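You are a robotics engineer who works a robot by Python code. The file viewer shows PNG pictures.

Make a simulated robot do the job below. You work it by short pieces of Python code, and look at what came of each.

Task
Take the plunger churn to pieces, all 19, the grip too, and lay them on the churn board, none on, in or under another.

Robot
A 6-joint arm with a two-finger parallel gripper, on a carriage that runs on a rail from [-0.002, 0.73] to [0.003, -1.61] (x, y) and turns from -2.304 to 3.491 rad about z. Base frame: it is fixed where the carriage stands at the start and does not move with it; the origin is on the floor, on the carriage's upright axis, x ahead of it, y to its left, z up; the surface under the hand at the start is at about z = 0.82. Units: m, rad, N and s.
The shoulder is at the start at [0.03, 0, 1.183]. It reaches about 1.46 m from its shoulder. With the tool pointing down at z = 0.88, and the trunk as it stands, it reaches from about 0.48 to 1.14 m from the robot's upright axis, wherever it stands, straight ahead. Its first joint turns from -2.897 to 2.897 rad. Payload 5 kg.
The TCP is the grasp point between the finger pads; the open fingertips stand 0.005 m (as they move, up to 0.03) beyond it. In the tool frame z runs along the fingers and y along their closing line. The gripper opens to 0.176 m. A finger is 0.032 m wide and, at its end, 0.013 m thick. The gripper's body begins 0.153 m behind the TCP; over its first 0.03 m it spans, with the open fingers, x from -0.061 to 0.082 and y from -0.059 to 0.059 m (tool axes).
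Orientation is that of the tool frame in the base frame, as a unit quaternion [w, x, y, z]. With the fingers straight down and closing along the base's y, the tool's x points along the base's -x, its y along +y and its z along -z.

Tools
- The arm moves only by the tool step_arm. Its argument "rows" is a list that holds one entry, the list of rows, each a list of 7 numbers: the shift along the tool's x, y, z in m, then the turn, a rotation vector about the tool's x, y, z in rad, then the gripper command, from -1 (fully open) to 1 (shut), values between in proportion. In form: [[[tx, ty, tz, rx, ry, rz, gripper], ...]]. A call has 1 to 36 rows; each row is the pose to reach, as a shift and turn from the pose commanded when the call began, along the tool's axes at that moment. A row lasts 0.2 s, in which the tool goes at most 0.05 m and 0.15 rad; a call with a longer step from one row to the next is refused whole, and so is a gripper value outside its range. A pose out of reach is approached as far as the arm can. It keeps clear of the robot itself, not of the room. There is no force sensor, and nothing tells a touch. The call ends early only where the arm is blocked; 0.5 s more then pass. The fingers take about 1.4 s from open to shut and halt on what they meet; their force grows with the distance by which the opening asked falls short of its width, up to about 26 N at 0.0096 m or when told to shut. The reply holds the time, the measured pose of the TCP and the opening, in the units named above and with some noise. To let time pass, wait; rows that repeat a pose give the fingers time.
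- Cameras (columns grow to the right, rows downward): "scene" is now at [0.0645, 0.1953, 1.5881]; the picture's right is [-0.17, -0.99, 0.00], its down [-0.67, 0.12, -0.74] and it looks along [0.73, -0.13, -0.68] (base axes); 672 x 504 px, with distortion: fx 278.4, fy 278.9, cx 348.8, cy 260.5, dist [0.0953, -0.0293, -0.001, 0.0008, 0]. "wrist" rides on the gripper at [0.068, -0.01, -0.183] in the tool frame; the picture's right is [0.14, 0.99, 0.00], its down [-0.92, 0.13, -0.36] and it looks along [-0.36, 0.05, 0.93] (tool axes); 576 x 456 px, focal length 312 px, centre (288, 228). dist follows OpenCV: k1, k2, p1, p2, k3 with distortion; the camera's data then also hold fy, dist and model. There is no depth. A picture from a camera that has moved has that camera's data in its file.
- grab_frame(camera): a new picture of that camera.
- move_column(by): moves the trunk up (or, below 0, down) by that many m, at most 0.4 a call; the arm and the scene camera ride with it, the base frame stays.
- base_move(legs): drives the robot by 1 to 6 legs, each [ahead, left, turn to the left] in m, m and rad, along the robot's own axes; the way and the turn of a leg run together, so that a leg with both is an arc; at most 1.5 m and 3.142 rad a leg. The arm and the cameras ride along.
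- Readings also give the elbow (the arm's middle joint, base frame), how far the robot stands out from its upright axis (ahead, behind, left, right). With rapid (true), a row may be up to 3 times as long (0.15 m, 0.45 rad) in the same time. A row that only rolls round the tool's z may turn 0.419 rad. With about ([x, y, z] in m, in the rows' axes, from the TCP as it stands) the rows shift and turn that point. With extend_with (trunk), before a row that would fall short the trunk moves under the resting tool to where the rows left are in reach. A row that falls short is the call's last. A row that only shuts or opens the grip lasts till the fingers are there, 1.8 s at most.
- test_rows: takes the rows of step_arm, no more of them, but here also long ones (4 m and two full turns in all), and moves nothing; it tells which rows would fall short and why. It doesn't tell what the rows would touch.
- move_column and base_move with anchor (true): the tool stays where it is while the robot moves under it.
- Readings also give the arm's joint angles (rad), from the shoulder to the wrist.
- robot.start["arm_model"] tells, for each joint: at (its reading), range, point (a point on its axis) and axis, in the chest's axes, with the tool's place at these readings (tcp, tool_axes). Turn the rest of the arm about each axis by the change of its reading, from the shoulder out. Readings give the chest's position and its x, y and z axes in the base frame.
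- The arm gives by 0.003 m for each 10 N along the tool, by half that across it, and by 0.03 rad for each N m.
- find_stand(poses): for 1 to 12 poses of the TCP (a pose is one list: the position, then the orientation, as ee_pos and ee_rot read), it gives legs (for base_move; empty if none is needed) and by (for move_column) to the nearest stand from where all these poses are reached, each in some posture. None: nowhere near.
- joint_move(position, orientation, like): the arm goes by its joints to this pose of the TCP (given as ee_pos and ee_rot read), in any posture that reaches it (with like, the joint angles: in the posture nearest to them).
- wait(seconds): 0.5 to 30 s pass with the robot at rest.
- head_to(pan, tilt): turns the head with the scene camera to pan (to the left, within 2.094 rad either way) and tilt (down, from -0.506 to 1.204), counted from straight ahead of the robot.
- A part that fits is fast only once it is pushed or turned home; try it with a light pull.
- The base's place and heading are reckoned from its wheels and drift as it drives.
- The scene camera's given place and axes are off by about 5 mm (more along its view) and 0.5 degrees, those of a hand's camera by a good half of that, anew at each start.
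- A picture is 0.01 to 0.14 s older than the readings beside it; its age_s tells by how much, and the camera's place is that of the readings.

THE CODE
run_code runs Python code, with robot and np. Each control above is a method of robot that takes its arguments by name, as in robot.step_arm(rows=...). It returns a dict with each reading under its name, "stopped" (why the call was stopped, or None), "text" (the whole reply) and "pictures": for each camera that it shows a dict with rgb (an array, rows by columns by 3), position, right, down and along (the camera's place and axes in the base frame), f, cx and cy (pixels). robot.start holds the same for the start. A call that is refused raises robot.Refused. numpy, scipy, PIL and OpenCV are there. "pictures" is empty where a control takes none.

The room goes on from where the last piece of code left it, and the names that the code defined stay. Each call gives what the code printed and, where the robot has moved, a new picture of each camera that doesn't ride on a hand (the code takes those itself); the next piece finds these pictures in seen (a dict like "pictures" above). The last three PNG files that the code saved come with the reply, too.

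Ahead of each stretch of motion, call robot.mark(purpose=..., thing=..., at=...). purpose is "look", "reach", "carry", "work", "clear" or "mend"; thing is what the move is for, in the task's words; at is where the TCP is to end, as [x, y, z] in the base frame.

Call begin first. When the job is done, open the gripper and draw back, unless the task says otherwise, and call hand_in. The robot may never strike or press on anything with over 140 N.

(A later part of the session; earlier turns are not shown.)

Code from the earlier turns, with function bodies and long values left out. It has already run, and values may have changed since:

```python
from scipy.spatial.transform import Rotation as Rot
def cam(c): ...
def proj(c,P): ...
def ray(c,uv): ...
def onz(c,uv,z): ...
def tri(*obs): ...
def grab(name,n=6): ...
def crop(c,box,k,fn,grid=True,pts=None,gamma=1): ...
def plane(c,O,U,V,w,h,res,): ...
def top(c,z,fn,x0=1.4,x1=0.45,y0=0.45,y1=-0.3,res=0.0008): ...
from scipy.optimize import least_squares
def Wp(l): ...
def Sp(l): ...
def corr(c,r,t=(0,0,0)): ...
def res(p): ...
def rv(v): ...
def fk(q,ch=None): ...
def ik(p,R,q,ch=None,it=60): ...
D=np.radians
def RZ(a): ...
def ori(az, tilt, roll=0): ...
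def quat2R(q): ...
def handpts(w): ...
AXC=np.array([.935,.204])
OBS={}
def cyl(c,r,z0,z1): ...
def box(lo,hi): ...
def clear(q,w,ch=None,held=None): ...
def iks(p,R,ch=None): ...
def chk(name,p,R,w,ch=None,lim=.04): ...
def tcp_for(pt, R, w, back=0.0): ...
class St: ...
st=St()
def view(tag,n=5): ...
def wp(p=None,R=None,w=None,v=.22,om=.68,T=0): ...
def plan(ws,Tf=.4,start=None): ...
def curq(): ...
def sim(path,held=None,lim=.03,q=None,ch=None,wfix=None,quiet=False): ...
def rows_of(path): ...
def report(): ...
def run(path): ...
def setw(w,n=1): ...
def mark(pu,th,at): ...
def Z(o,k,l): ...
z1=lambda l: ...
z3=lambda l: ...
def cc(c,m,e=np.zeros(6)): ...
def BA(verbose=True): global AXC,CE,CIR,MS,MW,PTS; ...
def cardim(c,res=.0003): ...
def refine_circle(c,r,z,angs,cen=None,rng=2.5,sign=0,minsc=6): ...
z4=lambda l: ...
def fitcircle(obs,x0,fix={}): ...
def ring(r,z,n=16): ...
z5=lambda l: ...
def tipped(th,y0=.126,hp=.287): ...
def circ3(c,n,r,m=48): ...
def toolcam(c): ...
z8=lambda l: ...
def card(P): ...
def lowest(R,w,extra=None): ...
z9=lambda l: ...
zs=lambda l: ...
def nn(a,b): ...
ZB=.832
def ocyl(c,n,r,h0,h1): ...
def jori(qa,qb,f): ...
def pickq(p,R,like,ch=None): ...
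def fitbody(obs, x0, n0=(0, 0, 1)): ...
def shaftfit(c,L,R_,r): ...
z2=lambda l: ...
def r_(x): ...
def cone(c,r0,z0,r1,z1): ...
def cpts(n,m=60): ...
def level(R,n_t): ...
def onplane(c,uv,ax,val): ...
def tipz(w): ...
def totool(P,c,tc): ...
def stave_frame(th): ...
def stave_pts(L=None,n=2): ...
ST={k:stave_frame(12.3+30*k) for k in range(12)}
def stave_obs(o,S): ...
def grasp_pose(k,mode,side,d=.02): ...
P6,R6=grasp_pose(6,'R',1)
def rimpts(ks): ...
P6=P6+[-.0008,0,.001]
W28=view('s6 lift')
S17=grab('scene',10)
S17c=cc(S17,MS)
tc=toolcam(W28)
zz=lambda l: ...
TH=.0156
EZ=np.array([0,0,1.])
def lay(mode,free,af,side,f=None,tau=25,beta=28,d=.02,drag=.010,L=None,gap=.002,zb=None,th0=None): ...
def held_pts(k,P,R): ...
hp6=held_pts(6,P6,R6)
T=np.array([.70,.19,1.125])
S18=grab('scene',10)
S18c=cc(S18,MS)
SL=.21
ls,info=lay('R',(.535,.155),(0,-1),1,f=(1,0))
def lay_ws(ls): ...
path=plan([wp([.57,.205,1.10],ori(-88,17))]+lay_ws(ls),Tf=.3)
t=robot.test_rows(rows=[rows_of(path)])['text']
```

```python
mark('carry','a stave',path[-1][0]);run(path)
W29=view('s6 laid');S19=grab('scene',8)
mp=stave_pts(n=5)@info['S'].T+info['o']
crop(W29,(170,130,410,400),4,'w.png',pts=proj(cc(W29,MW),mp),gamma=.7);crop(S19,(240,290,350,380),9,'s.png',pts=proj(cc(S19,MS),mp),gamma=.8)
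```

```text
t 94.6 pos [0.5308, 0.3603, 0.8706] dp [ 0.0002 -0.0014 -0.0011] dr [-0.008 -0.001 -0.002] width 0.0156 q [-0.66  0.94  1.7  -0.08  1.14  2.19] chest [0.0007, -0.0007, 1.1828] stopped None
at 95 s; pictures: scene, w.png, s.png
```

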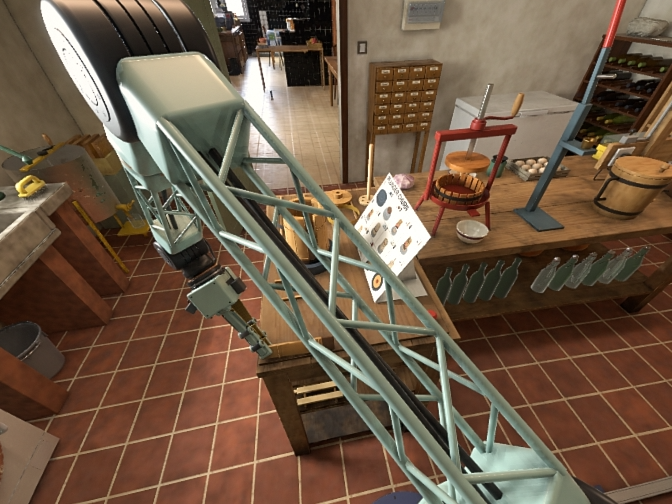

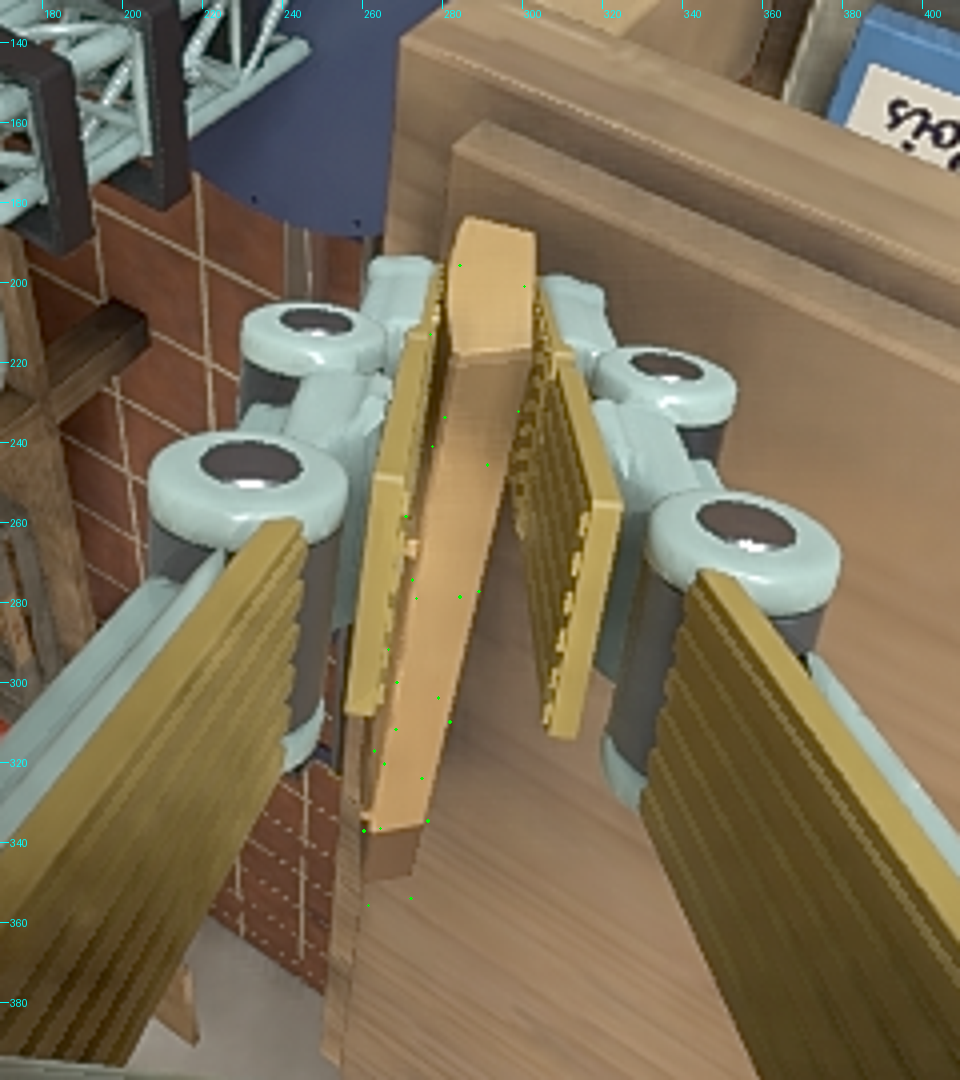

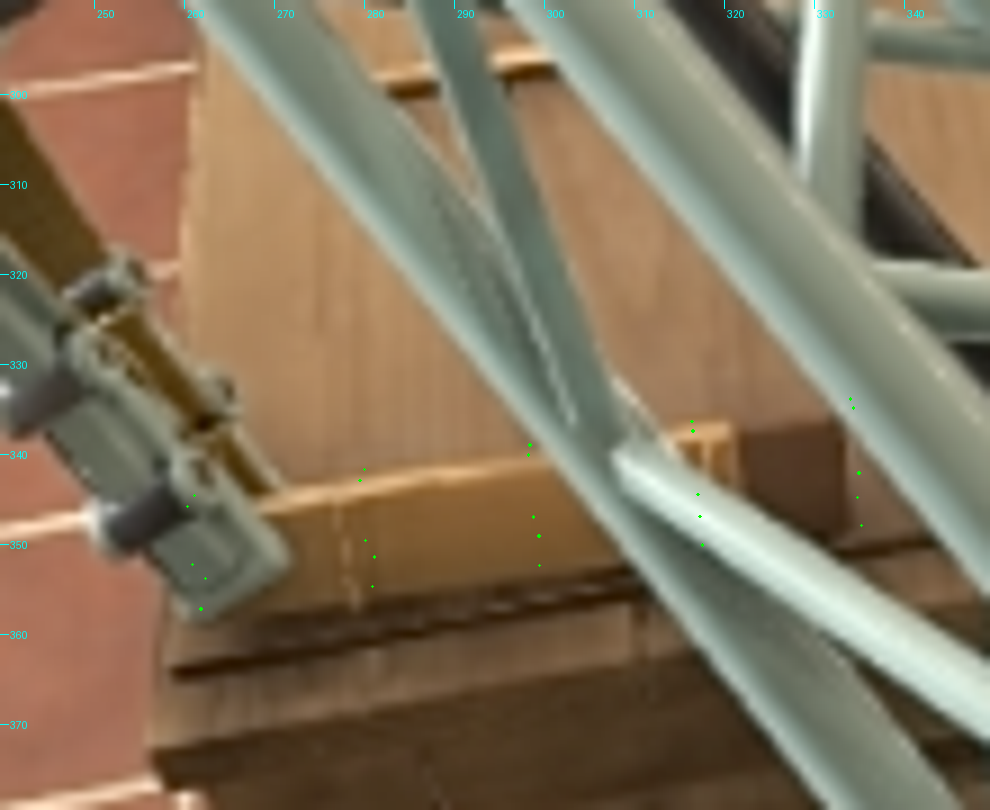

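```python
def fitstave(obs,o,S):
    # obs: (camera, local point, pixel)
    def r_(x):
        S2=rv(x[3:])@S;return np.concatenate([proj(c,o+x[:3]+S2@p)-uv for c,p,uv in obs]+[x[3:]/.3])
    f=least_squares(r_,np.zeros(6),x_scale=[.001]*3+[.01]*3);return o+f.x[:3],rv(f.x[3:])@S,np.abs(f.fun).mean()
B=stave_pts();c=cc(W29,MW);zz=lambda l:Z((170,130),4,l)
lowi=int(np.argmin((B[:2]@info['S'].T)[:,2]));upi=1-lowi
ob=[(c,B[lowi],zz([(535,233)])[0]),(c,B[2+lowi],zz([(465,216)])[0]),(c,B[upi],zz([(530,348)])[0]),(c,B[2+upi],zz([(455,356)])[0]),(c,B[5+upi],zz([(412,875)])[0]),(c,B[7+upi],zz([(366,882)])[0])]
cs=cc(S19,MS);ob+=[(cs,B[5+upi],Z((240,290),9,[(843,422)])[0]),(cs,B[7+lowi],Z((240,290),9,[(848,528)])[0])]
o,S,e=fitstave(ob,info['o'],info['S']);print(e);print(B@S.T+o);print(B@info['S'].T+info['o']-(B@S.T+o))
print('origin in tool',st.R.T@(o-st.p),'model',st.R.T@(info['o']-st.p),'axis',st.R.T@S[:,2],st.R.T@info['S'][:,2])
```

```text
0.4266488670765055
[[0.5193 0.3693 0.8328]
 [0.5334 0.3689 0.8588]
 [0.5074 0.3695 0.8356]
 [0.5245 0.369  0.8673]
 [0.5126 0.3693 0.8532]
 [0.5138 0.1594 0.8286]
 [0.5311 0.1589 0.8605]
 [0.5019 0.1596 0.8314]
 [0.5222 0.159  0.8689]
 [0.5087 0.1593 0.852 ]]
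[[ 0.0039 -0.0046  0.0083]
 [ 0.0037 -0.0052  0.0084]
 [ 0.0039 -0.0046  0.0082]
 [ 0.0037 -0.0054  0.0083]
 [ 0.0038 -0.005   0.0082]
 [ 0.0032 -0.0044  0.0034]
 [ 0.0029 -0.0052  0.0035]
 [ 0.0031 -0.0044  0.0033]
 [ 0.0028 -0.0053  0.0034]
 [ 0.003  -0.0049  0.0033]]
origin in tool [0.0172 0.0083 0.0195] model [0.0089 0.0078 0.0132] axis [-0.9016 -0.0076  0.4324] [-0.8918  0.      0.4524]
at 95 s; pictures: none, as the robot has not moved
```

```python
def releaseR(P,R,f,gap=.002):
    out=[];Ws=[.02,.036,.052,.068,.076];f=np.array([*f[:2],0.])
    for i,w in enumerate(Ws):
        wl=Ws[min(i+1,len(Ws)-1)];z=ZB+gap-lowest(R,wl)
        out.append((np.array([P[0],P[1],max(z,P[2])])+f*.004*(i+1)/len(Ws),R,w))
    return out
path=releaseR(st.p,st.R,(1,0));sim(path)
mark('clear','a stave',path[-1][0]);run(path)
W30=view('s6 free');S20=grab('scene',8)
crop(W30,(170,130,410,400),4,'w.png',gamma=.7);crop(S20,(240,290,350,380),9,'s.png',gamma=.8)
```

```text
rows 5 err 0.0000 maxdq [0.   0.01 0.   0.   0.01 0.01] qend [-0.66  0.92  1.7  -0.08  1.16  2.18] min|q6| 1.15 minq4 1.70 {'table:fing': (0.002, 4)}
t 96.0 pos [0.5359, 0.3609, 0.8854] dp [ 0.0013 -0.0008 -0.0014] dr [ 0.002  0.004 -0.002] width 0.0761 q [-0.66  0.92  1.7  -0.07  1.16  2.18] chest [0.0007, -0.0008, 1.1828] stopped None
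at 96 s; pictures: scene, w.png, s.png
```

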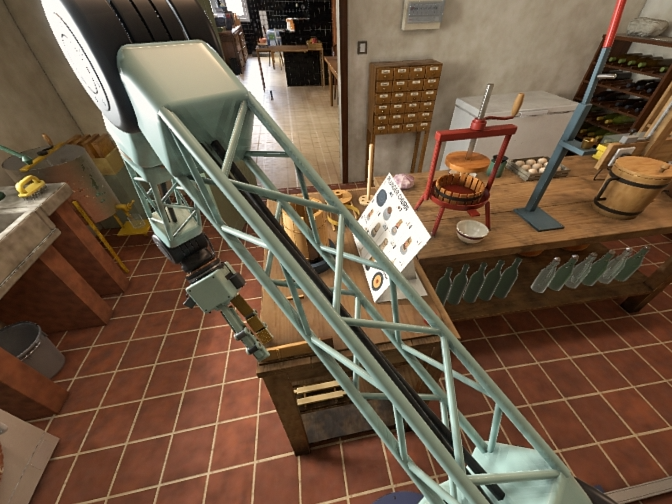

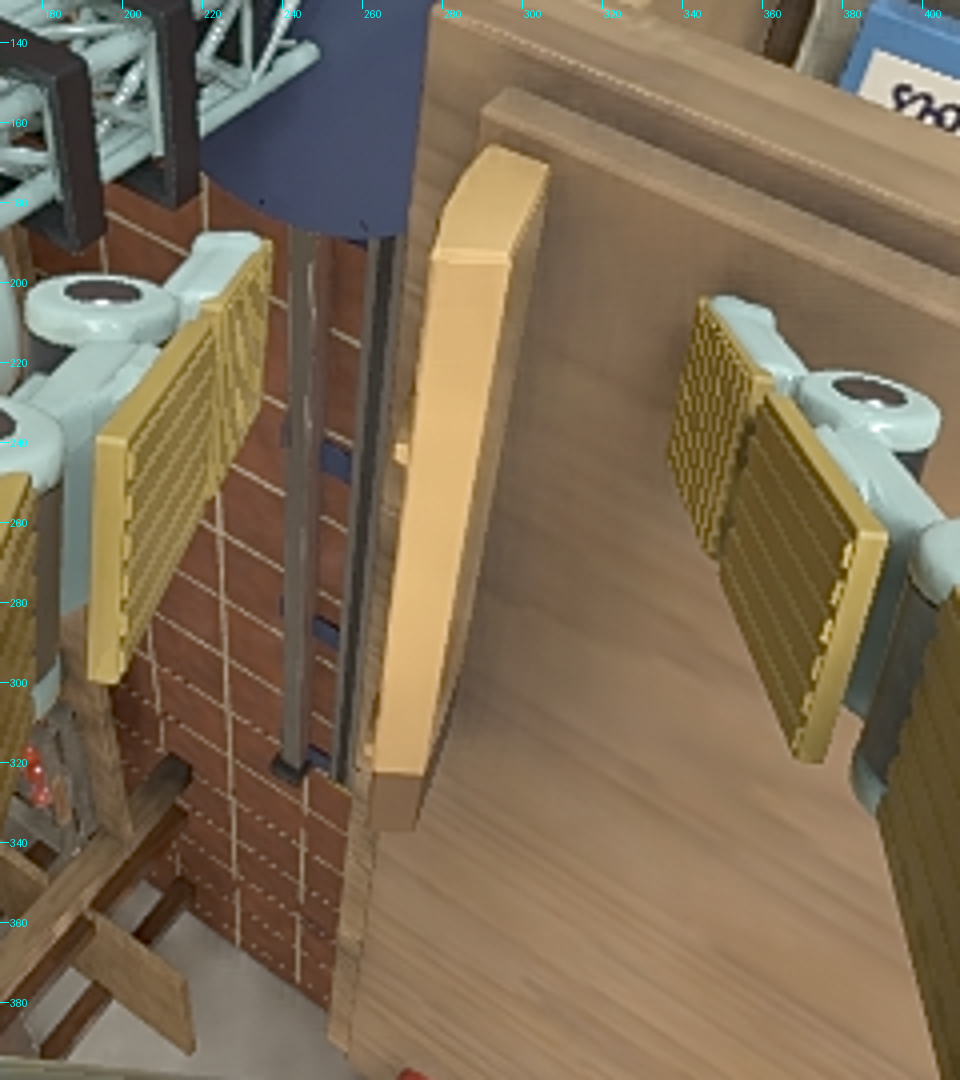

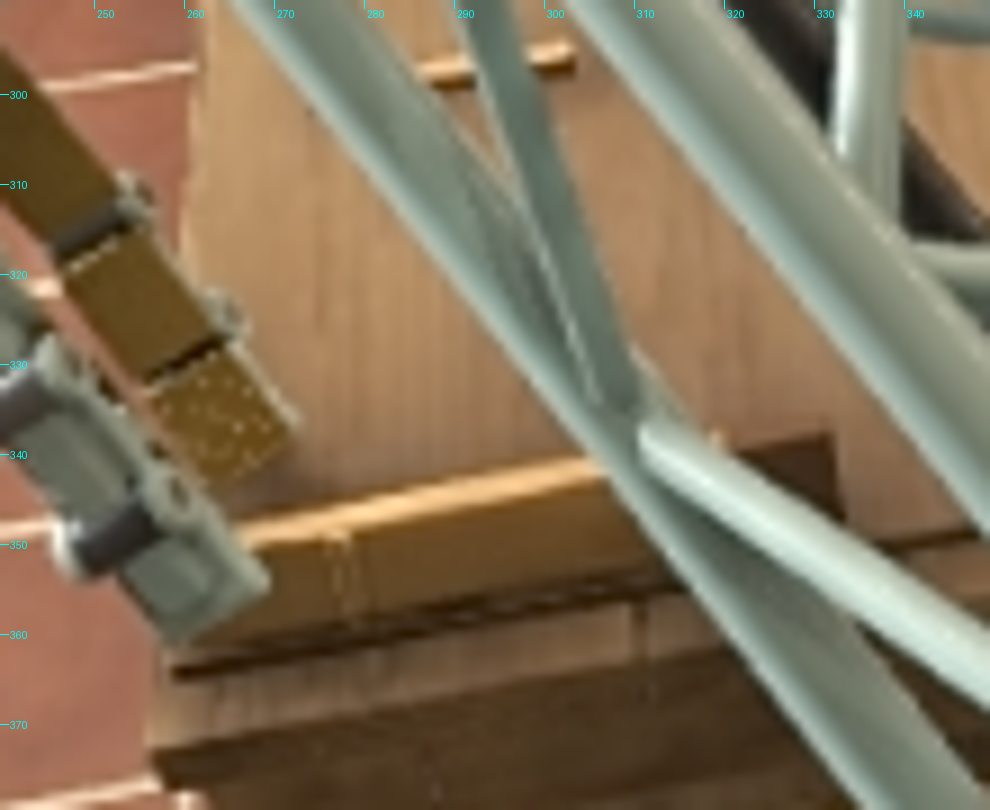

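```python
c=cc(W30,MW);cs=cc(S20,MS)
ob=[(c,B[lowi],zz([(550,166)])[0]),(c,B[2+lowi],zz([(493,145)])[0]),(c,B[upi],zz([(509,259)])[0]),(c,B[2+upi],zz([(433,257)])[0]),(c,B[5+upi],zz([(414,829)])[0]),(c,B[7+upi],zz([(372,830)])[0]),(cs,B[5+upi],Z((240,290),9,[(831,433)])[0])]
o,S,e=fitstave(ob,o,S);print(e);print(B@S.T+o);print('lean',np.degrees(np.arcsin(S[2,0])))
H,nf=handpts(.076);print(H[:nf][[0,1,14,15,28,29,42,43]]@st.R.T+st.p)
```

```text
0.4405102892393257
[[0.517  0.3713 0.8319]
 [0.5248 0.3714 0.8604]
 [0.5048 0.3712 0.8319]
 [0.5142 0.3712 0.8666]
 [0.5058 0.3711 0.8503]
 [0.5189 0.1613 0.8282]
 [0.5284 0.1614 0.8632]
 [0.5067 0.1612 0.8282]
 [0.5178 0.1612 0.8693]
 [0.5086 0.1612 0.8498]]
lean 15.201999746783297
[[0.4919 0.3354 0.8877]
 [0.4804 0.3355 0.8938]
 [0.4857 0.3644 0.8758]
 [0.4743 0.3645 0.8819]
 [0.559  0.3349 0.852 ]
 [0.5705 0.3349 0.8459]
 [0.5528 0.364  0.8401]
 [0.5643 0.3639 0.834 ]]
at 96 s; pictures: none, as the robot has not moved
```

```python
Rn=rv([0,-D(16),0])@st.R
cu=H[14]
def tcp_corner(P,R): return np.array(P)-R@cu
path=plan([wp(tcp_corner([.499,.361,.858],Rn),Rn,v=.08),wp(tcp_corner([.521,.361,.857],Rn),v=.04)],Tf=.2);sim(path)
mark('mend','a stave',path[-1][0]);run(path)
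W31=view('s6 tipped');S21=grab('scene',8)
crop(W31,(170,110,410,400),3.5,'w.png',gamma=.7)
```

```text
rows 6 err 0.0000 maxdq [0.02 0.04 0.07 0.08 0.12 0.12] qend [-0.7   0.86  1.8  -0.25  0.93  2.42] min|q6| 0.92 minq4 1.70 {'table:fing': (0.003, 0)}
t 97.6 pos [0.564, 0.3591, 0.88] dp [-0.001   0.0008 -0.0011] dr [ 0.003  0.004 -0.002] width 0.0761 q [-0.69  0.86  1.8  -0.25  0.94  2.42] chest [0.0008, -0.0007, 1.1828] stopped None
at 98 s; pictures: scene, w.png
```

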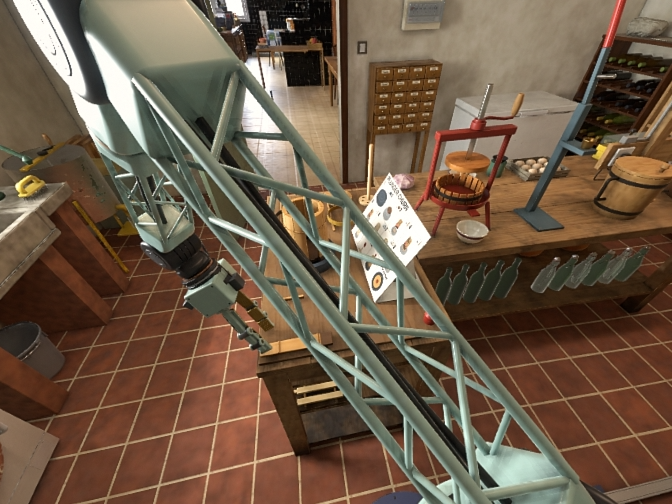

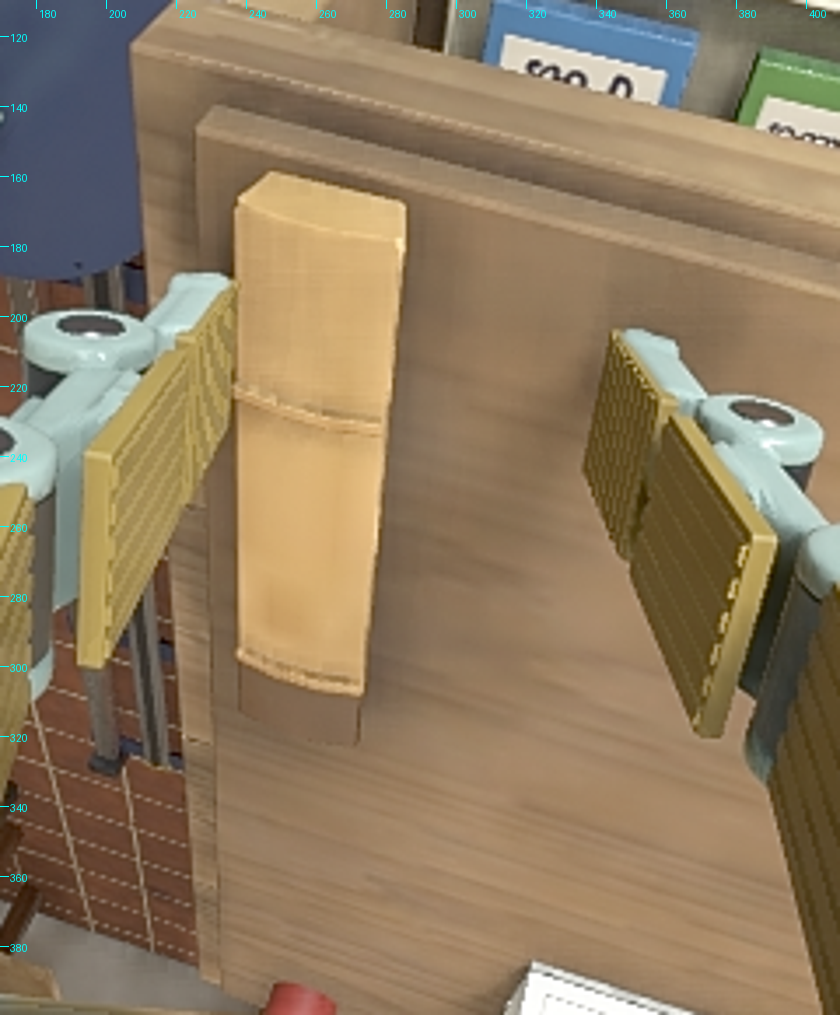

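```python
c=cc(W31,MW);z_=lambda l:Z((170,110),3.5,l)
print(onz(c,z_([(272,171),(405,204)]),ZB),onz(c,z_([(238,203),(403,240),(240,712),(358,744)]),ZB+.012))
LAID={}
def laid_obs(name,top_,free):
    a=np.array([*(np.array(free)-top_),0.]);a/=np.linalg.norm(a);S=np.c_[EZ,np.cross(a,EZ),a];o=np.array([*top_,ZB]);LAID[name]=(o,S);OBS[name]=stave_obs(o,S)
laid_obs('L6',(.532,.371),(.537,.161))
def lay(mode,free,af,side,f=None,tau=25,beta=42,d=.02,drag=.010,gap=.002,zb=None,hin=.001):
    L=SL;zb=ZB if zb is None else zb
    af=np.array([*af[:2],0.]);af/=np.linalg.norm(af);w=TH if mode=='R' else .037;B=stave_pts(L);H,nf=handpts(w)
    hs=np.array([TH/2 if mode=='R' else .0118,0,d-hin]);ht=np.array([0,0,tipz(w)-hin])
    f=None if f is None else np.array([*f[:2],0.])
    def frames(th,b,psi):
        pit=np.cross(-EZ,af);u=-f if mode=='R' else af;S0=np.c_[u,np.cross(-EZ,u),-EZ];x=-af*side;T0=np.c_[x,np.cross(-EZ,x),-EZ]
        Rb=rv(EZ*psi)@(rv(np.cross(EZ,f)*D(b)) if mode=='R' else np.eye(3))
        return Rb@rv(pit*D(th))@S0,Rb@rv(pit*D(min(th,tau)))@T0
    def pose(th,b,psi,dr):
        S,T=frames(th,b,psi);Q=B@S.T;lo=Q[5:]
        if mode=='R': ref=lo[:2][np.argmin(lo[:2,2])];tgt=np.array([*free,0])-f*.018
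        else: ref=lo[:2].mean(0);tgt=np.array([*free,0])
        o=tgt+af*dr-ref;o[2]=zb-lo[:,2].min();return o+S@hs-T@ht,T,o,S
    def fin(psi):
        for th in np.arange(80,90.01,.1):
            P,T,o,S=pose(th,beta,psi,0)
            if (H[:nf]@T.T+P)[:,2].min()<ZB+gap or (B[:5]@S.T+o)[:,2].min()<ZB+.001:break
        return th,o,S
    psi=0;the,o,S=fin(0)
    if mode=='R':
        c=B[:2]@S.T+o;c=c[np.argmin(c[:,2])];e=(np.array([*free,0])-f*.011-c)@f;psi=e/L*np.sign(np.cross(EZ,-af)@f);the,o,S=fin(psi)
    out=[];ct=lambda t:1/np.tan(D(t))
    for th in np.linspace(tau,the,12):
        k=np.clip((th-40)/(the-3-40),0,1);P,T,o,S=pose(th,beta*k,psi,drag*(ct(th)-ct(the))/(ct(tau)-ct(the)));out.append((P,T))
    return out,dict(the=the,psi=psi,endgap=(B[:5]@S.T+o)[:,2].min()-ZB,o=o,S=S)
OBS.pop('barrel');STAND=set(range(12))-{6}
for k in STAND:OBS['s%d'%k]=stave_obs(*ST[k])
ls,info=lay('R',(.591,.157),(0,-1),1,f=(1,0));print(info['the'],info['psi'],info['endgap']);print(B@info['S'].T+info['o'])
for k in(4,8,2,10,0):
    for sd_ in(1,-1):
        P,R=grasp_pose(k,'R',sd_);print(k,sd_,np.round([q[5] for q in iks(P,R)],2))
```

```text
[[0.5173 0.3709 0.832 ]
 [0.5469 0.3713 0.832 ]] [[0.5144 0.3696 0.844 ]
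 [0.5499 0.3711 0.844 ]
 [0.5149 0.1584 0.844 ]
 [0.5574 0.162  0.844 ]]
88.8999999999995 -0.009974765301755726 0.005447886776715372
[[0.58   0.3668 0.8374]
 [0.5998 0.3661 0.8594]
 [0.5691 0.367  0.843 ]
 [0.5932 0.3661 0.8697]
 [0.5783 0.3666 0.8589]
 [0.573  0.157  0.832 ]
 [0.5972 0.1561 0.8589]
 [0.5621 0.1572 0.8375]
 [0.5906 0.1561 0.8692]
 [0.5735 0.1566 0.8559]]
4 1 [2.64]
4 -1 [-0.5]
8 1 [0.51]
8 -1 [-2.63]
2 1 [-2.59]
2 -1 [0.55]
10 1 [-0.53]
10 -1 [2.61]
0 1 [-1.56]
0 -1 [1.58]
at 98 s; pictures: none, as the robot has not moved
```

```python
def reach_stave(k,mode,side,mids,w_open=None,dP=(0,0,0),go=True,d=.02):
    P,R=grasp_pose(k,mode,side,d);P=P+dP+[0,0,.001];wo=w_open or(.036 if mode=='R' else .06)
    ws=list(mids)+[wp(P-R[:,2]*.055,R,w=wo),wp(P,v=.09)]
    path=plan(ws,Tf=.5);s=sim(path,lim=.012)
    if go and s['err']<1e-3:
        mark('reach','a stave',P);run(path);W=view('s%d pre'%k);st.W=W
        crop(W,(130,60,450,330),3.5,'w.png',pts=proj(cc(W,MW),rimpts(sorted(STAND))),gamma=.8)
    return P,R
def between(R1,R2,f): return R1@rv(Rot.from_matrix(R1.T@R2).as_rotvec()*f)
P,R=grasp_pose(4,'R',1)
P4,R4=reach_stave(4,'R',1,[wp(st.p+[.005,0,.04],v=.15),wp([.72,.32,1.09],between(st.R,R,.6),w=.045),wp([.81,.28,1.135],between(st.R,R,.9))])
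```

```text
rows 17 err 0.0000 maxdq [0.05 0.04 0.06 0.03 0.03 0.03] qend [-0.27  0.75  1.39  0.06  1.02  2.64] min|q6| 0.94 minq4 1.36 {'s3:fing': (0.008, 16), 's4:fing': (0.01, 14), 's5:fing': (0.008, 16)}
t 101.3 pos [0.8816, 0.2472, 1.0741] dp [-0.0013 -0.0011 -0.0011] dr [-0.002  0.004 -0.004] width 0.0369 q [-0.26  0.75  1.4   0.06  1.02  2.64] chest [0.0007, -0.0008, 1.1828] stopped None
at 101 s; pictures: scene, w.png
```

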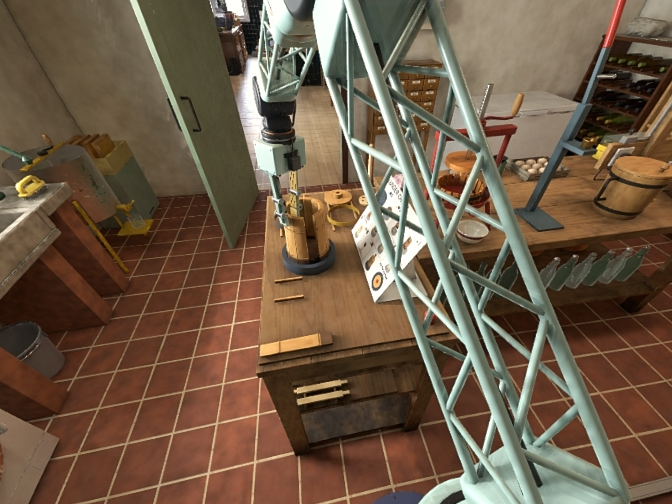

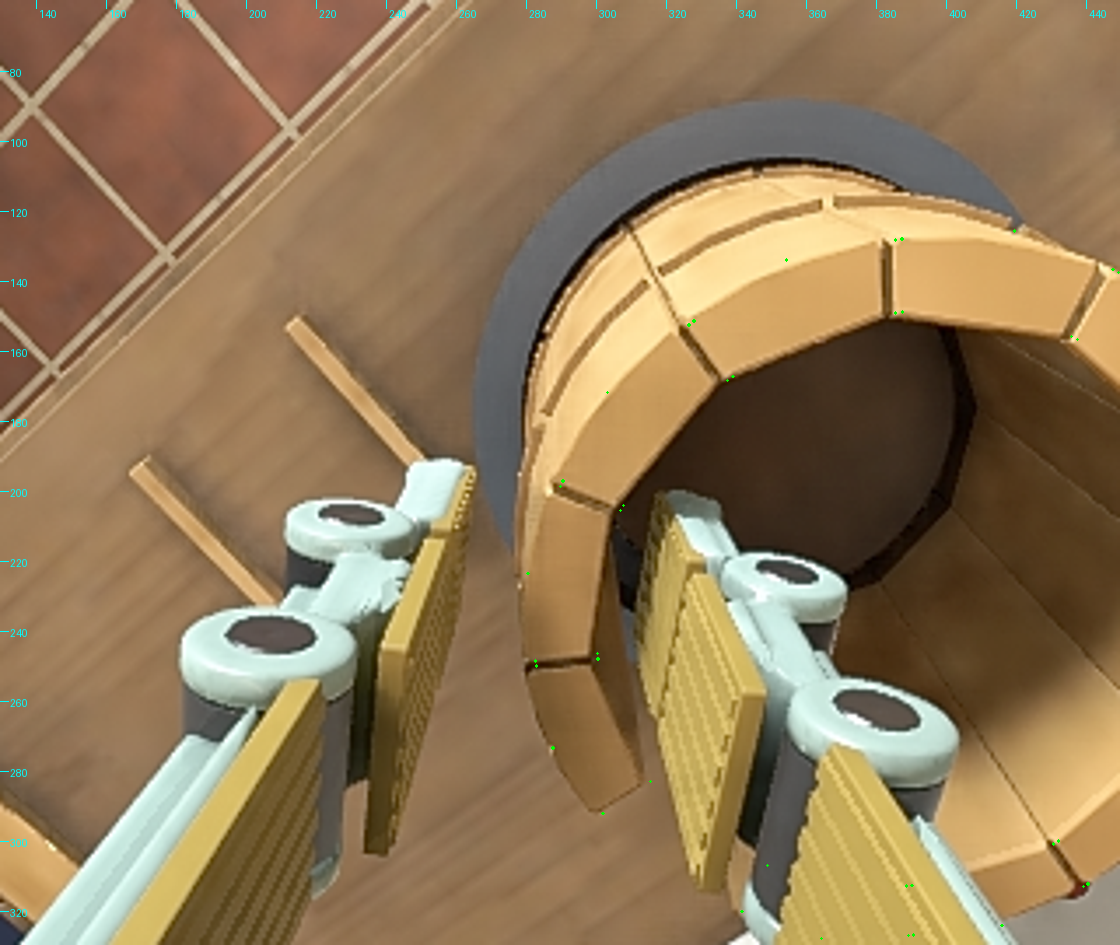

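```python
def lane(top_,free):
    a=np.array([*(np.array(free)-top_),0.]);return a/np.linalg.norm(a)
def lay_ws(ls): return [wp(ls[0][0]+[0,0,.025],ls[0][1]),wp(ls[0][0],v=.09)]+[wp(p,R,v=.16 if i<8 else .09) for i,(p,R) in enumerate(ls[1:])]
def plan_carry(k,mode,P,R,mids,ls,out=.035):
    """mids: [(position, fraction of the turn)]"""
    er=ST[k][1][:,0].copy();er[2]=0
    ws=[wp(P+[0,0,.008],v=.05),wp(P+[0,0,.04],v=.12),wp(P+[0,0,.044]+er*out,v=.13)]+[wp(p,f if np.ndim(f) else between(R,ls[0][1],f)) for p,f in mids]
    path=plan(ws+lay_ws(ls),Tf=.3,start=(P,R,0.))
    own=OBS.pop('s%d'%k,None);w=TH if mode=='R' else .037
    i0=int(np.argmin([np.linalg.norm(p-ls[0][0]-[0,0,.012])+np.abs(r-ls[0][1]).max() for p,r,_ in path]))
    s=sim(path[:i0+1],held=held_pts(k,P,R),wfix=w,lim=.014);s2=sim(path[i0+1:],wfix=w,q=s['q'],lim=.014)
    if own:OBS['s%d'%k]=own
    return path,max(s['err'],s2['err'])
def do_carry(k,mode,path,info,f=None,release=True):
    setw(0.);w=st.r['width']
    if not((.012<w<.019) if mode=='R' else (.032<w<.041)): print('unexpected width');return False
    mark('carry','a stave',path[-1][0])
    if not run(path):return False
    STAND.discard(k);OBS.pop('s%d'%k,None)
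    st.Wl=view('s%d laid'%k);mp=stave_pts(n=5)@info['S'].T+info['o'];crop(st.Wl,(170,110,410,400),3,'w0.png',pts=proj(cc(st.Wl,MW),mp),gamma=.7)
    if release:
        mark('clear','a stave',st.p)
        run(releaseR(st.p,st.R,f) if mode=='R' else [(st.p,st.R,.046)])
        st.Wf=view('s%d free'%k);crop(st.Wf,(150,90,430,400),3.5,'w.png',gamma=.7)
    return True
af=lane((.5835,.368),(.593,.158));f=np.cross(EZ,af)
ls,info=lay('R',(.593,.158),af,1,f=f);print(f,info['endgap'])
path,err=plan_carry(4,'R',P4,R4,[([.72,.26,1.11],.55)],ls)
```

```text
[ 0.999   0.0452 -0.    ] 0.005447886776715372
rows 13 err 0.0000 maxdq [0.04 0.03 0.1  0.07 0.04 0.05] qend [-0.6   0.51  2.08 -0.49  0.86  2.52] min|q6| 0.86 minq4 1.37 {'table:held': (0.011, 12), 'foot:held': (-0.015, 0), 'L6:held': (0.013, 12), 's3:fing': (-0.001, 1), 's3:held': (-0.001, 1), 's5:fing': (-0.001, 1), 's5:held': (-0.001, 1)}
rows 11 err 0.0000 maxdq [0.03 0.08 0.11 0.09 0.11 0.12] qend [-0.59  1.09  1.41 -0.04  1.47  1.98] min|q6| 0.85 minq4 1.41 {'table:fing': (0.002, 10)}
at 101 s; pictures: none, as the robot has not moved
```

```python
do_carry(4,'R',path,info,f)
```

```text
t 102.0 pos [0.8819, 0.2472, 1.0746] dp [-0.001  -0.0011 -0.0006] dr [-0.002  0.004 -0.004] width 0.0155 q [-0.26  0.75  1.4   0.06  1.02  2.64] chest [0.0006, -0.0008, 1.1828] stopped None
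t 107.2 pos [0.5912, 0.3607, 0.871] dp [-0.0017  0.0008 -0.0004] dr [-0.013  0.002 -0.002] width 0.0155 q [-0.59  1.09  1.4  -0.04  1.48  1.99] chest [0.0006, -0.0007, 1.1828] stopped None
t 108.5 pos [0.596, 0.3602, 0.8913] dp [-0.0009  0.0002 -0.0011] dr [ 0.002 -0.004 -0.001] width 0.0754 q [-0.59  1.06  1.41 -0.04  1.49  1.98] chest [0.0007, -0.0007, 1.1828] stopped None
at 109 s; pictures: scene, w0.png, w.png
```

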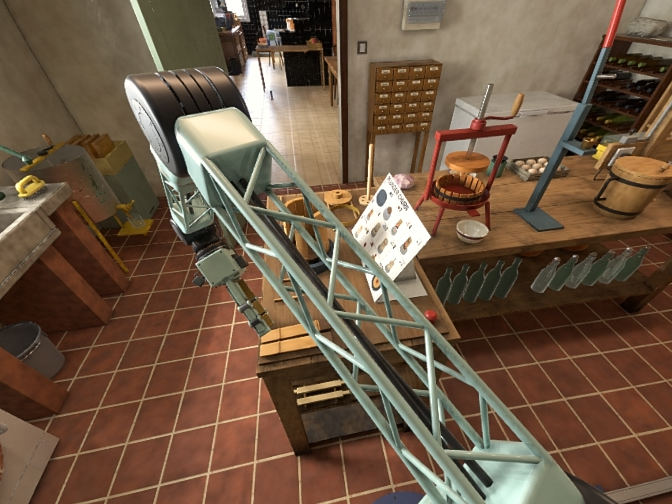

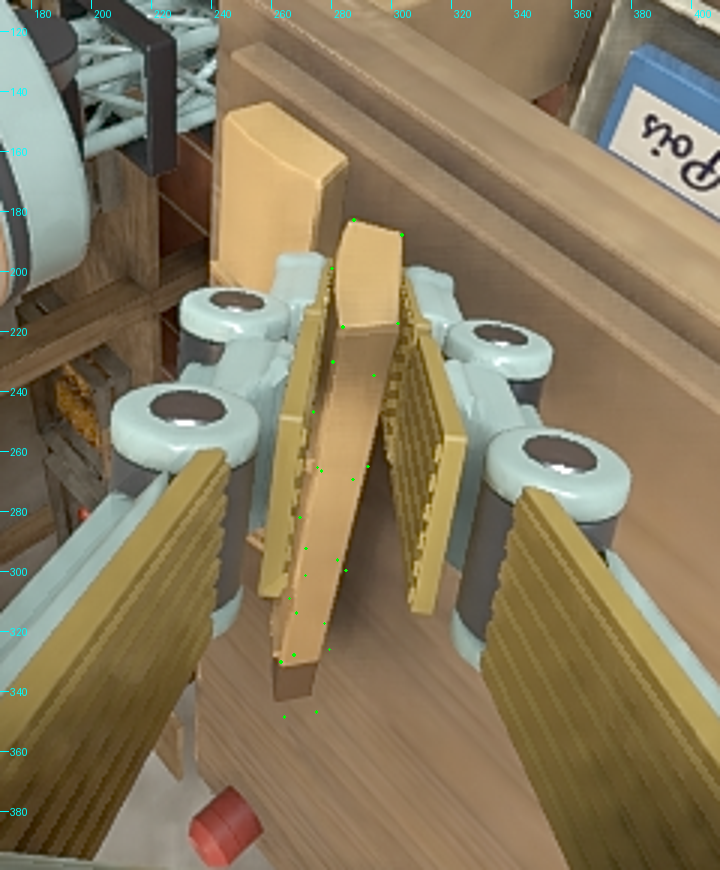

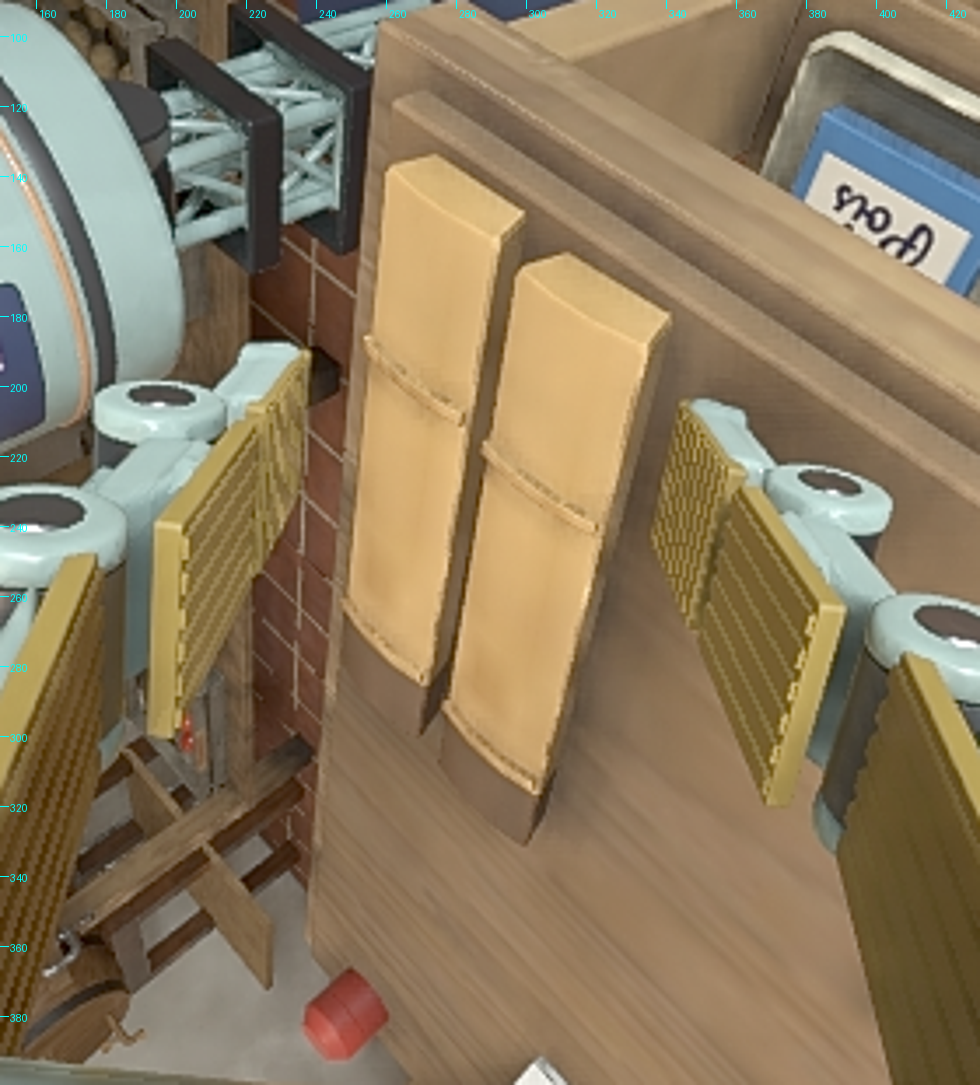

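```python
c=cc(st.Wf,MW);z_=lambda l:Z((150,90),3.5,l)
print(onz(c,z_([(567,253),(671,315),(437,155),(525,213)]),ZB),onz(c,z_([(517,272),(649,350),(438,765),(527,845),(420,735)]),ZB+.012))
for sd_ in(1,-1):
    P,R=grasp_pose(5,'T',sd_);print(5,sd_,R[:,0],np.round([q[5] for q in iks(P,R)],2))
    ls,info=lay('T',(.838,.095),(1,0),sd_,tau=18);print(ls[0][1][:,0],info['the'],info['endgap']);
    for p,R in(ls[0],ls[-1]):chk('  lay',p,R,.037,lim=.02)
```

```text
[[0.5604 0.3677 0.832 ]
 [0.5898 0.3701 0.832 ]
 [0.5175 0.3694 0.832 ]
 [0.5466 0.3702 0.832 ]] [[0.5568 0.3652 0.844 ]
 [0.5938 0.3692 0.844 ]
 [0.5681 0.1567 0.844 ]
 [0.6108 0.1629 0.844 ]
 [0.5575 0.1635 0.844 ]]
5 1 [-0.9513  0.3036  0.0541] [0.54]
[-0.9511  0.     -0.309 ] 89.79999999999944 0.0007330367971990492
  lay [[-0.14, 0.52, 2.02, -0.16, 0.29, 0.29]] {}
  lay [[-0.19, 0.69, 2.41, 0.22, -0.27, -0.03]] {'table:fing': 0.007}
5 -1 [ 0.9513 -0.3036 -0.0541] [-2.6]
[0.9511 0.     0.309 ] 89.79999999999944 0.0007330367971990492
  lay [[-0.14, 0.52, 2.02, -0.16, 0.29, -2.86]] {}
  lay UNREACHABLE
at 109 s; pictures: none, as the robot has not moved
```

```python
laid_obs('L4',(.575,.369),(.5895,.159))
P,R=grasp_pose(5,'T',1)
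P5,R5=reach_stave(5,'T',1,[wp(st.p+[.008,0,.04],v=.15),wp([.72,.30,1.09],between(st.R,R,.55),w=.054),wp([.81,.24,1.135],between(st.R,R,.9))],w_open=.054)
```

```text
rows 17 err 0.0000 maxdq [0.05 0.06 0.03 0.05 0.06 0.17] qend [-0.25  0.72  1.45  0.03  1.01  0.54] min|q6| 1.01 minq4 1.40 {'table:fing': (0.008, 0), 's3:fing': (0.005, 16), 's5:fing': (0.01, 14), 's7:fing': (0.005, 16), 'L4:fing': (0.011, 0)}
t 112.3 pos [0.8616, 0.2211, 1.076] dp [-0.0004  0.0001 -0.0008] dr [ 0.002 -0.002  0.004] width 0.0538 q [-0.25  0.72  1.46  0.03  1.01  0.54] chest [0.0007, -0.0007, 1.1828] stopped None
at 112 s; pictures: scene, w.png
```

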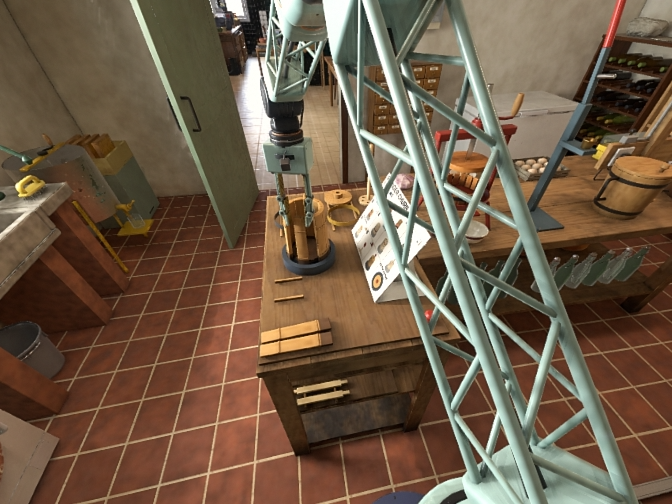

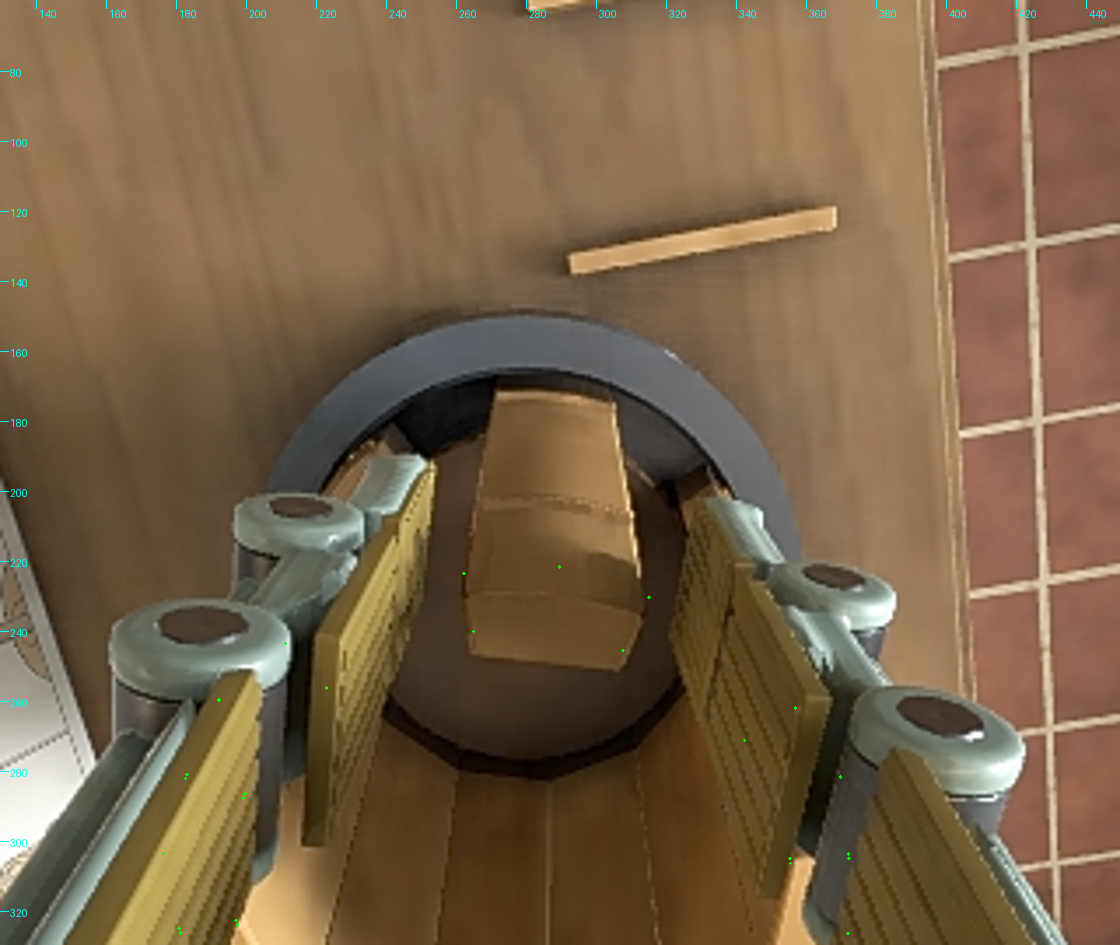

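```python
def update_stave(k,W,outer,inner,org,kk):
    tc=toolcam(W);o,S=ST[k];B=stave_pts()
    px=np.array(Z(org,kk,list(outer)+list(inner)))
    # intersect with the rim plane, in the commanded tool frame
    zt=(W['R'].T@(o-W['p']))[2];Q=onz(tc,px,zt)@W['R'].T+W['p']
    ref=np.array([B[2]]*len(outer)+[B[0]]*len(inner))
    loc=(Q-o)@S;du=(loc[:,0]-ref[:,0]).mean();dt=loc[:,1].mean();print('shift out/across',round(du,4),round(dt,4),loc.round(4).tolist())
    o2=o+S[:,0]*du+S[:,1]*dt;bot=o+S[:,2]*SL;a=bot-o2;a/=np.linalg.norm(a);u=S[:,0]-a*(S[:,0]@a);u/=np.linalg.norm(u)
    ST[k]=(o2,np.c_[u,np.cross(a,u),a]);OBS['s%d'%k]=stave_obs(*ST[k])
update_stave(5,st.W,[(466,596),(643,615)],[(472,655),(622,670)],(130,60),3.5)
def lay_for(k,mode,R,free,af,**kw):
    for sd_ in(1,-1):
        ls,info=lay(mode,free,af,sd_,**kw)
        u=-np.array([*kw['f'][:2],0]) if mode=='R' else np.array([*af[:2],0])
        if (ls[0][1].T@u)@(R.T@ST[k][1][:,0])>.5: print('lay side',sd_,'end gap %.4f'%info['endgap']);return ls,info
P5,R5=grasp_pose(5,'T',1);P5=P5+[0,0,.001]
ls,info=lay_for(5,'T',R5,(.533,-.11),(0,-1))
path,err=plan_carry(5,'T',P5,R5,[([.70,.16,1.11],.45),([.58,.0,1.10],.85)],ls)
```

```text
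shift out/across -0.0062 0.0007 [[0.0054, -0.0167, 0.0], [0.0061, 0.018, 0.0], [-0.0069, -0.0142, -0.0], [-0.0061, 0.0158, 0.0]]
lay side -1 end gap 0.0007
rows 20 err 0.0000 maxdq [0.02 0.03 0.09 0.1  0.08 0.11] qend [-0.21  0.41  2.36 -0.78  0.63 -0.66] min|q6| 0.63 minq4 1.39 {'table:held': (0.003, 19), 'foot:held': (-0.015, 0), 'grip:held': (0.009, 18), 's3:fing': (0.006, 0), 's7:fing': (0.007, 0)}
rows 10 err 0.0000 maxdq [0.05 0.04 0.01 0.04 0.02 0.06] qend [-0.44  0.73  2.32 -0.98  0.48 -0.18] min|q6| 0.48 minq4 2.32 {'table:fing': (0.005, 9)}
at 112 s; pictures: none, as the robot has not moved
```

```python
ls,info=lay_for(5,'T',R5,(.533,-.102),(0,-1),zb=ZB+.0005)
path,err=plan_carry(5,'T',P5,R5,[([.70,.16,1.11],.45),([.58,.015,1.10],.85)],ls)
mark('reach','a stave',P5);run([(P5,R5,.048)])
do_carry(5,'T',path,info)
S22=grab('scene',6);crop(S22,(250,280,460,380),5,'s.png',gamma=.8)
```

```text
lay side -1 end gap 0.0009
rows 20 err 0.0000 maxdq [0.01 0.03 0.09 0.11 0.08 0.11] qend [-0.23  0.41  2.35 -0.77  0.63 -0.66] min|q6| 0.63 minq4 1.39 {'table:held': (0.002, 19), 'foot:held': (-0.015, 0), 's3:fing': (0.006, 0), 's7:fing': (0.007, 0)}
rows 10 err 0.0000 maxdq [0.05 0.04 0.01 0.03 0.02 0.06] qend [-0.45  0.73  2.31 -0.95  0.49 -0.19] min|q6| 0.49 minq4 2.31 {'table:fing': (0.005, 9)}
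t 113.0 pos [0.869, 0.2188, 1.0773] dp [ 0.0005 -0.0009  0.0006] dr [-0.001  0.001  0.003] width 0.0477 q [-0.24  0.75  1.41  0.05  1.06  0.52] chest [0.0005, -0.0008, 1.1828] stopped None
t 114.1 pos [0.869, 0.2187, 1.0774] dp [ 0.0005 -0.001   0.0007] dr [-0.001  0.001  0.003] width 0.0381 q [-0.24  0.74  1.41  0.05  1.06  0.52] chest [0.0006, -0.0008, 1.1828] stopped None
t 120.5 pos [0.5338, 0.1037, 0.8693] dp [ 0.0008  0.0028 -0.0009] dr [-0.006  0.     0.   ] width 0.0381 q [-0.45  0.74  2.31 -0.95  0.49 -0.18] chest [0.0007, -0.0008, 1.1828] stopped None
t 121.3 pos [0.5338, 0.1036, 0.8696] dp [ 0.0008  0.0027 -0.0006] dr [-0.003 -0.002  0.003] width 0.046 q [-0.45  0.74  2.31 -0.96  0.49 -0.18] chest [0.0006, -0.0008, 1.1828] stopped None
at 121 s; pictures: scene, w0.png, w.png, s.png
```

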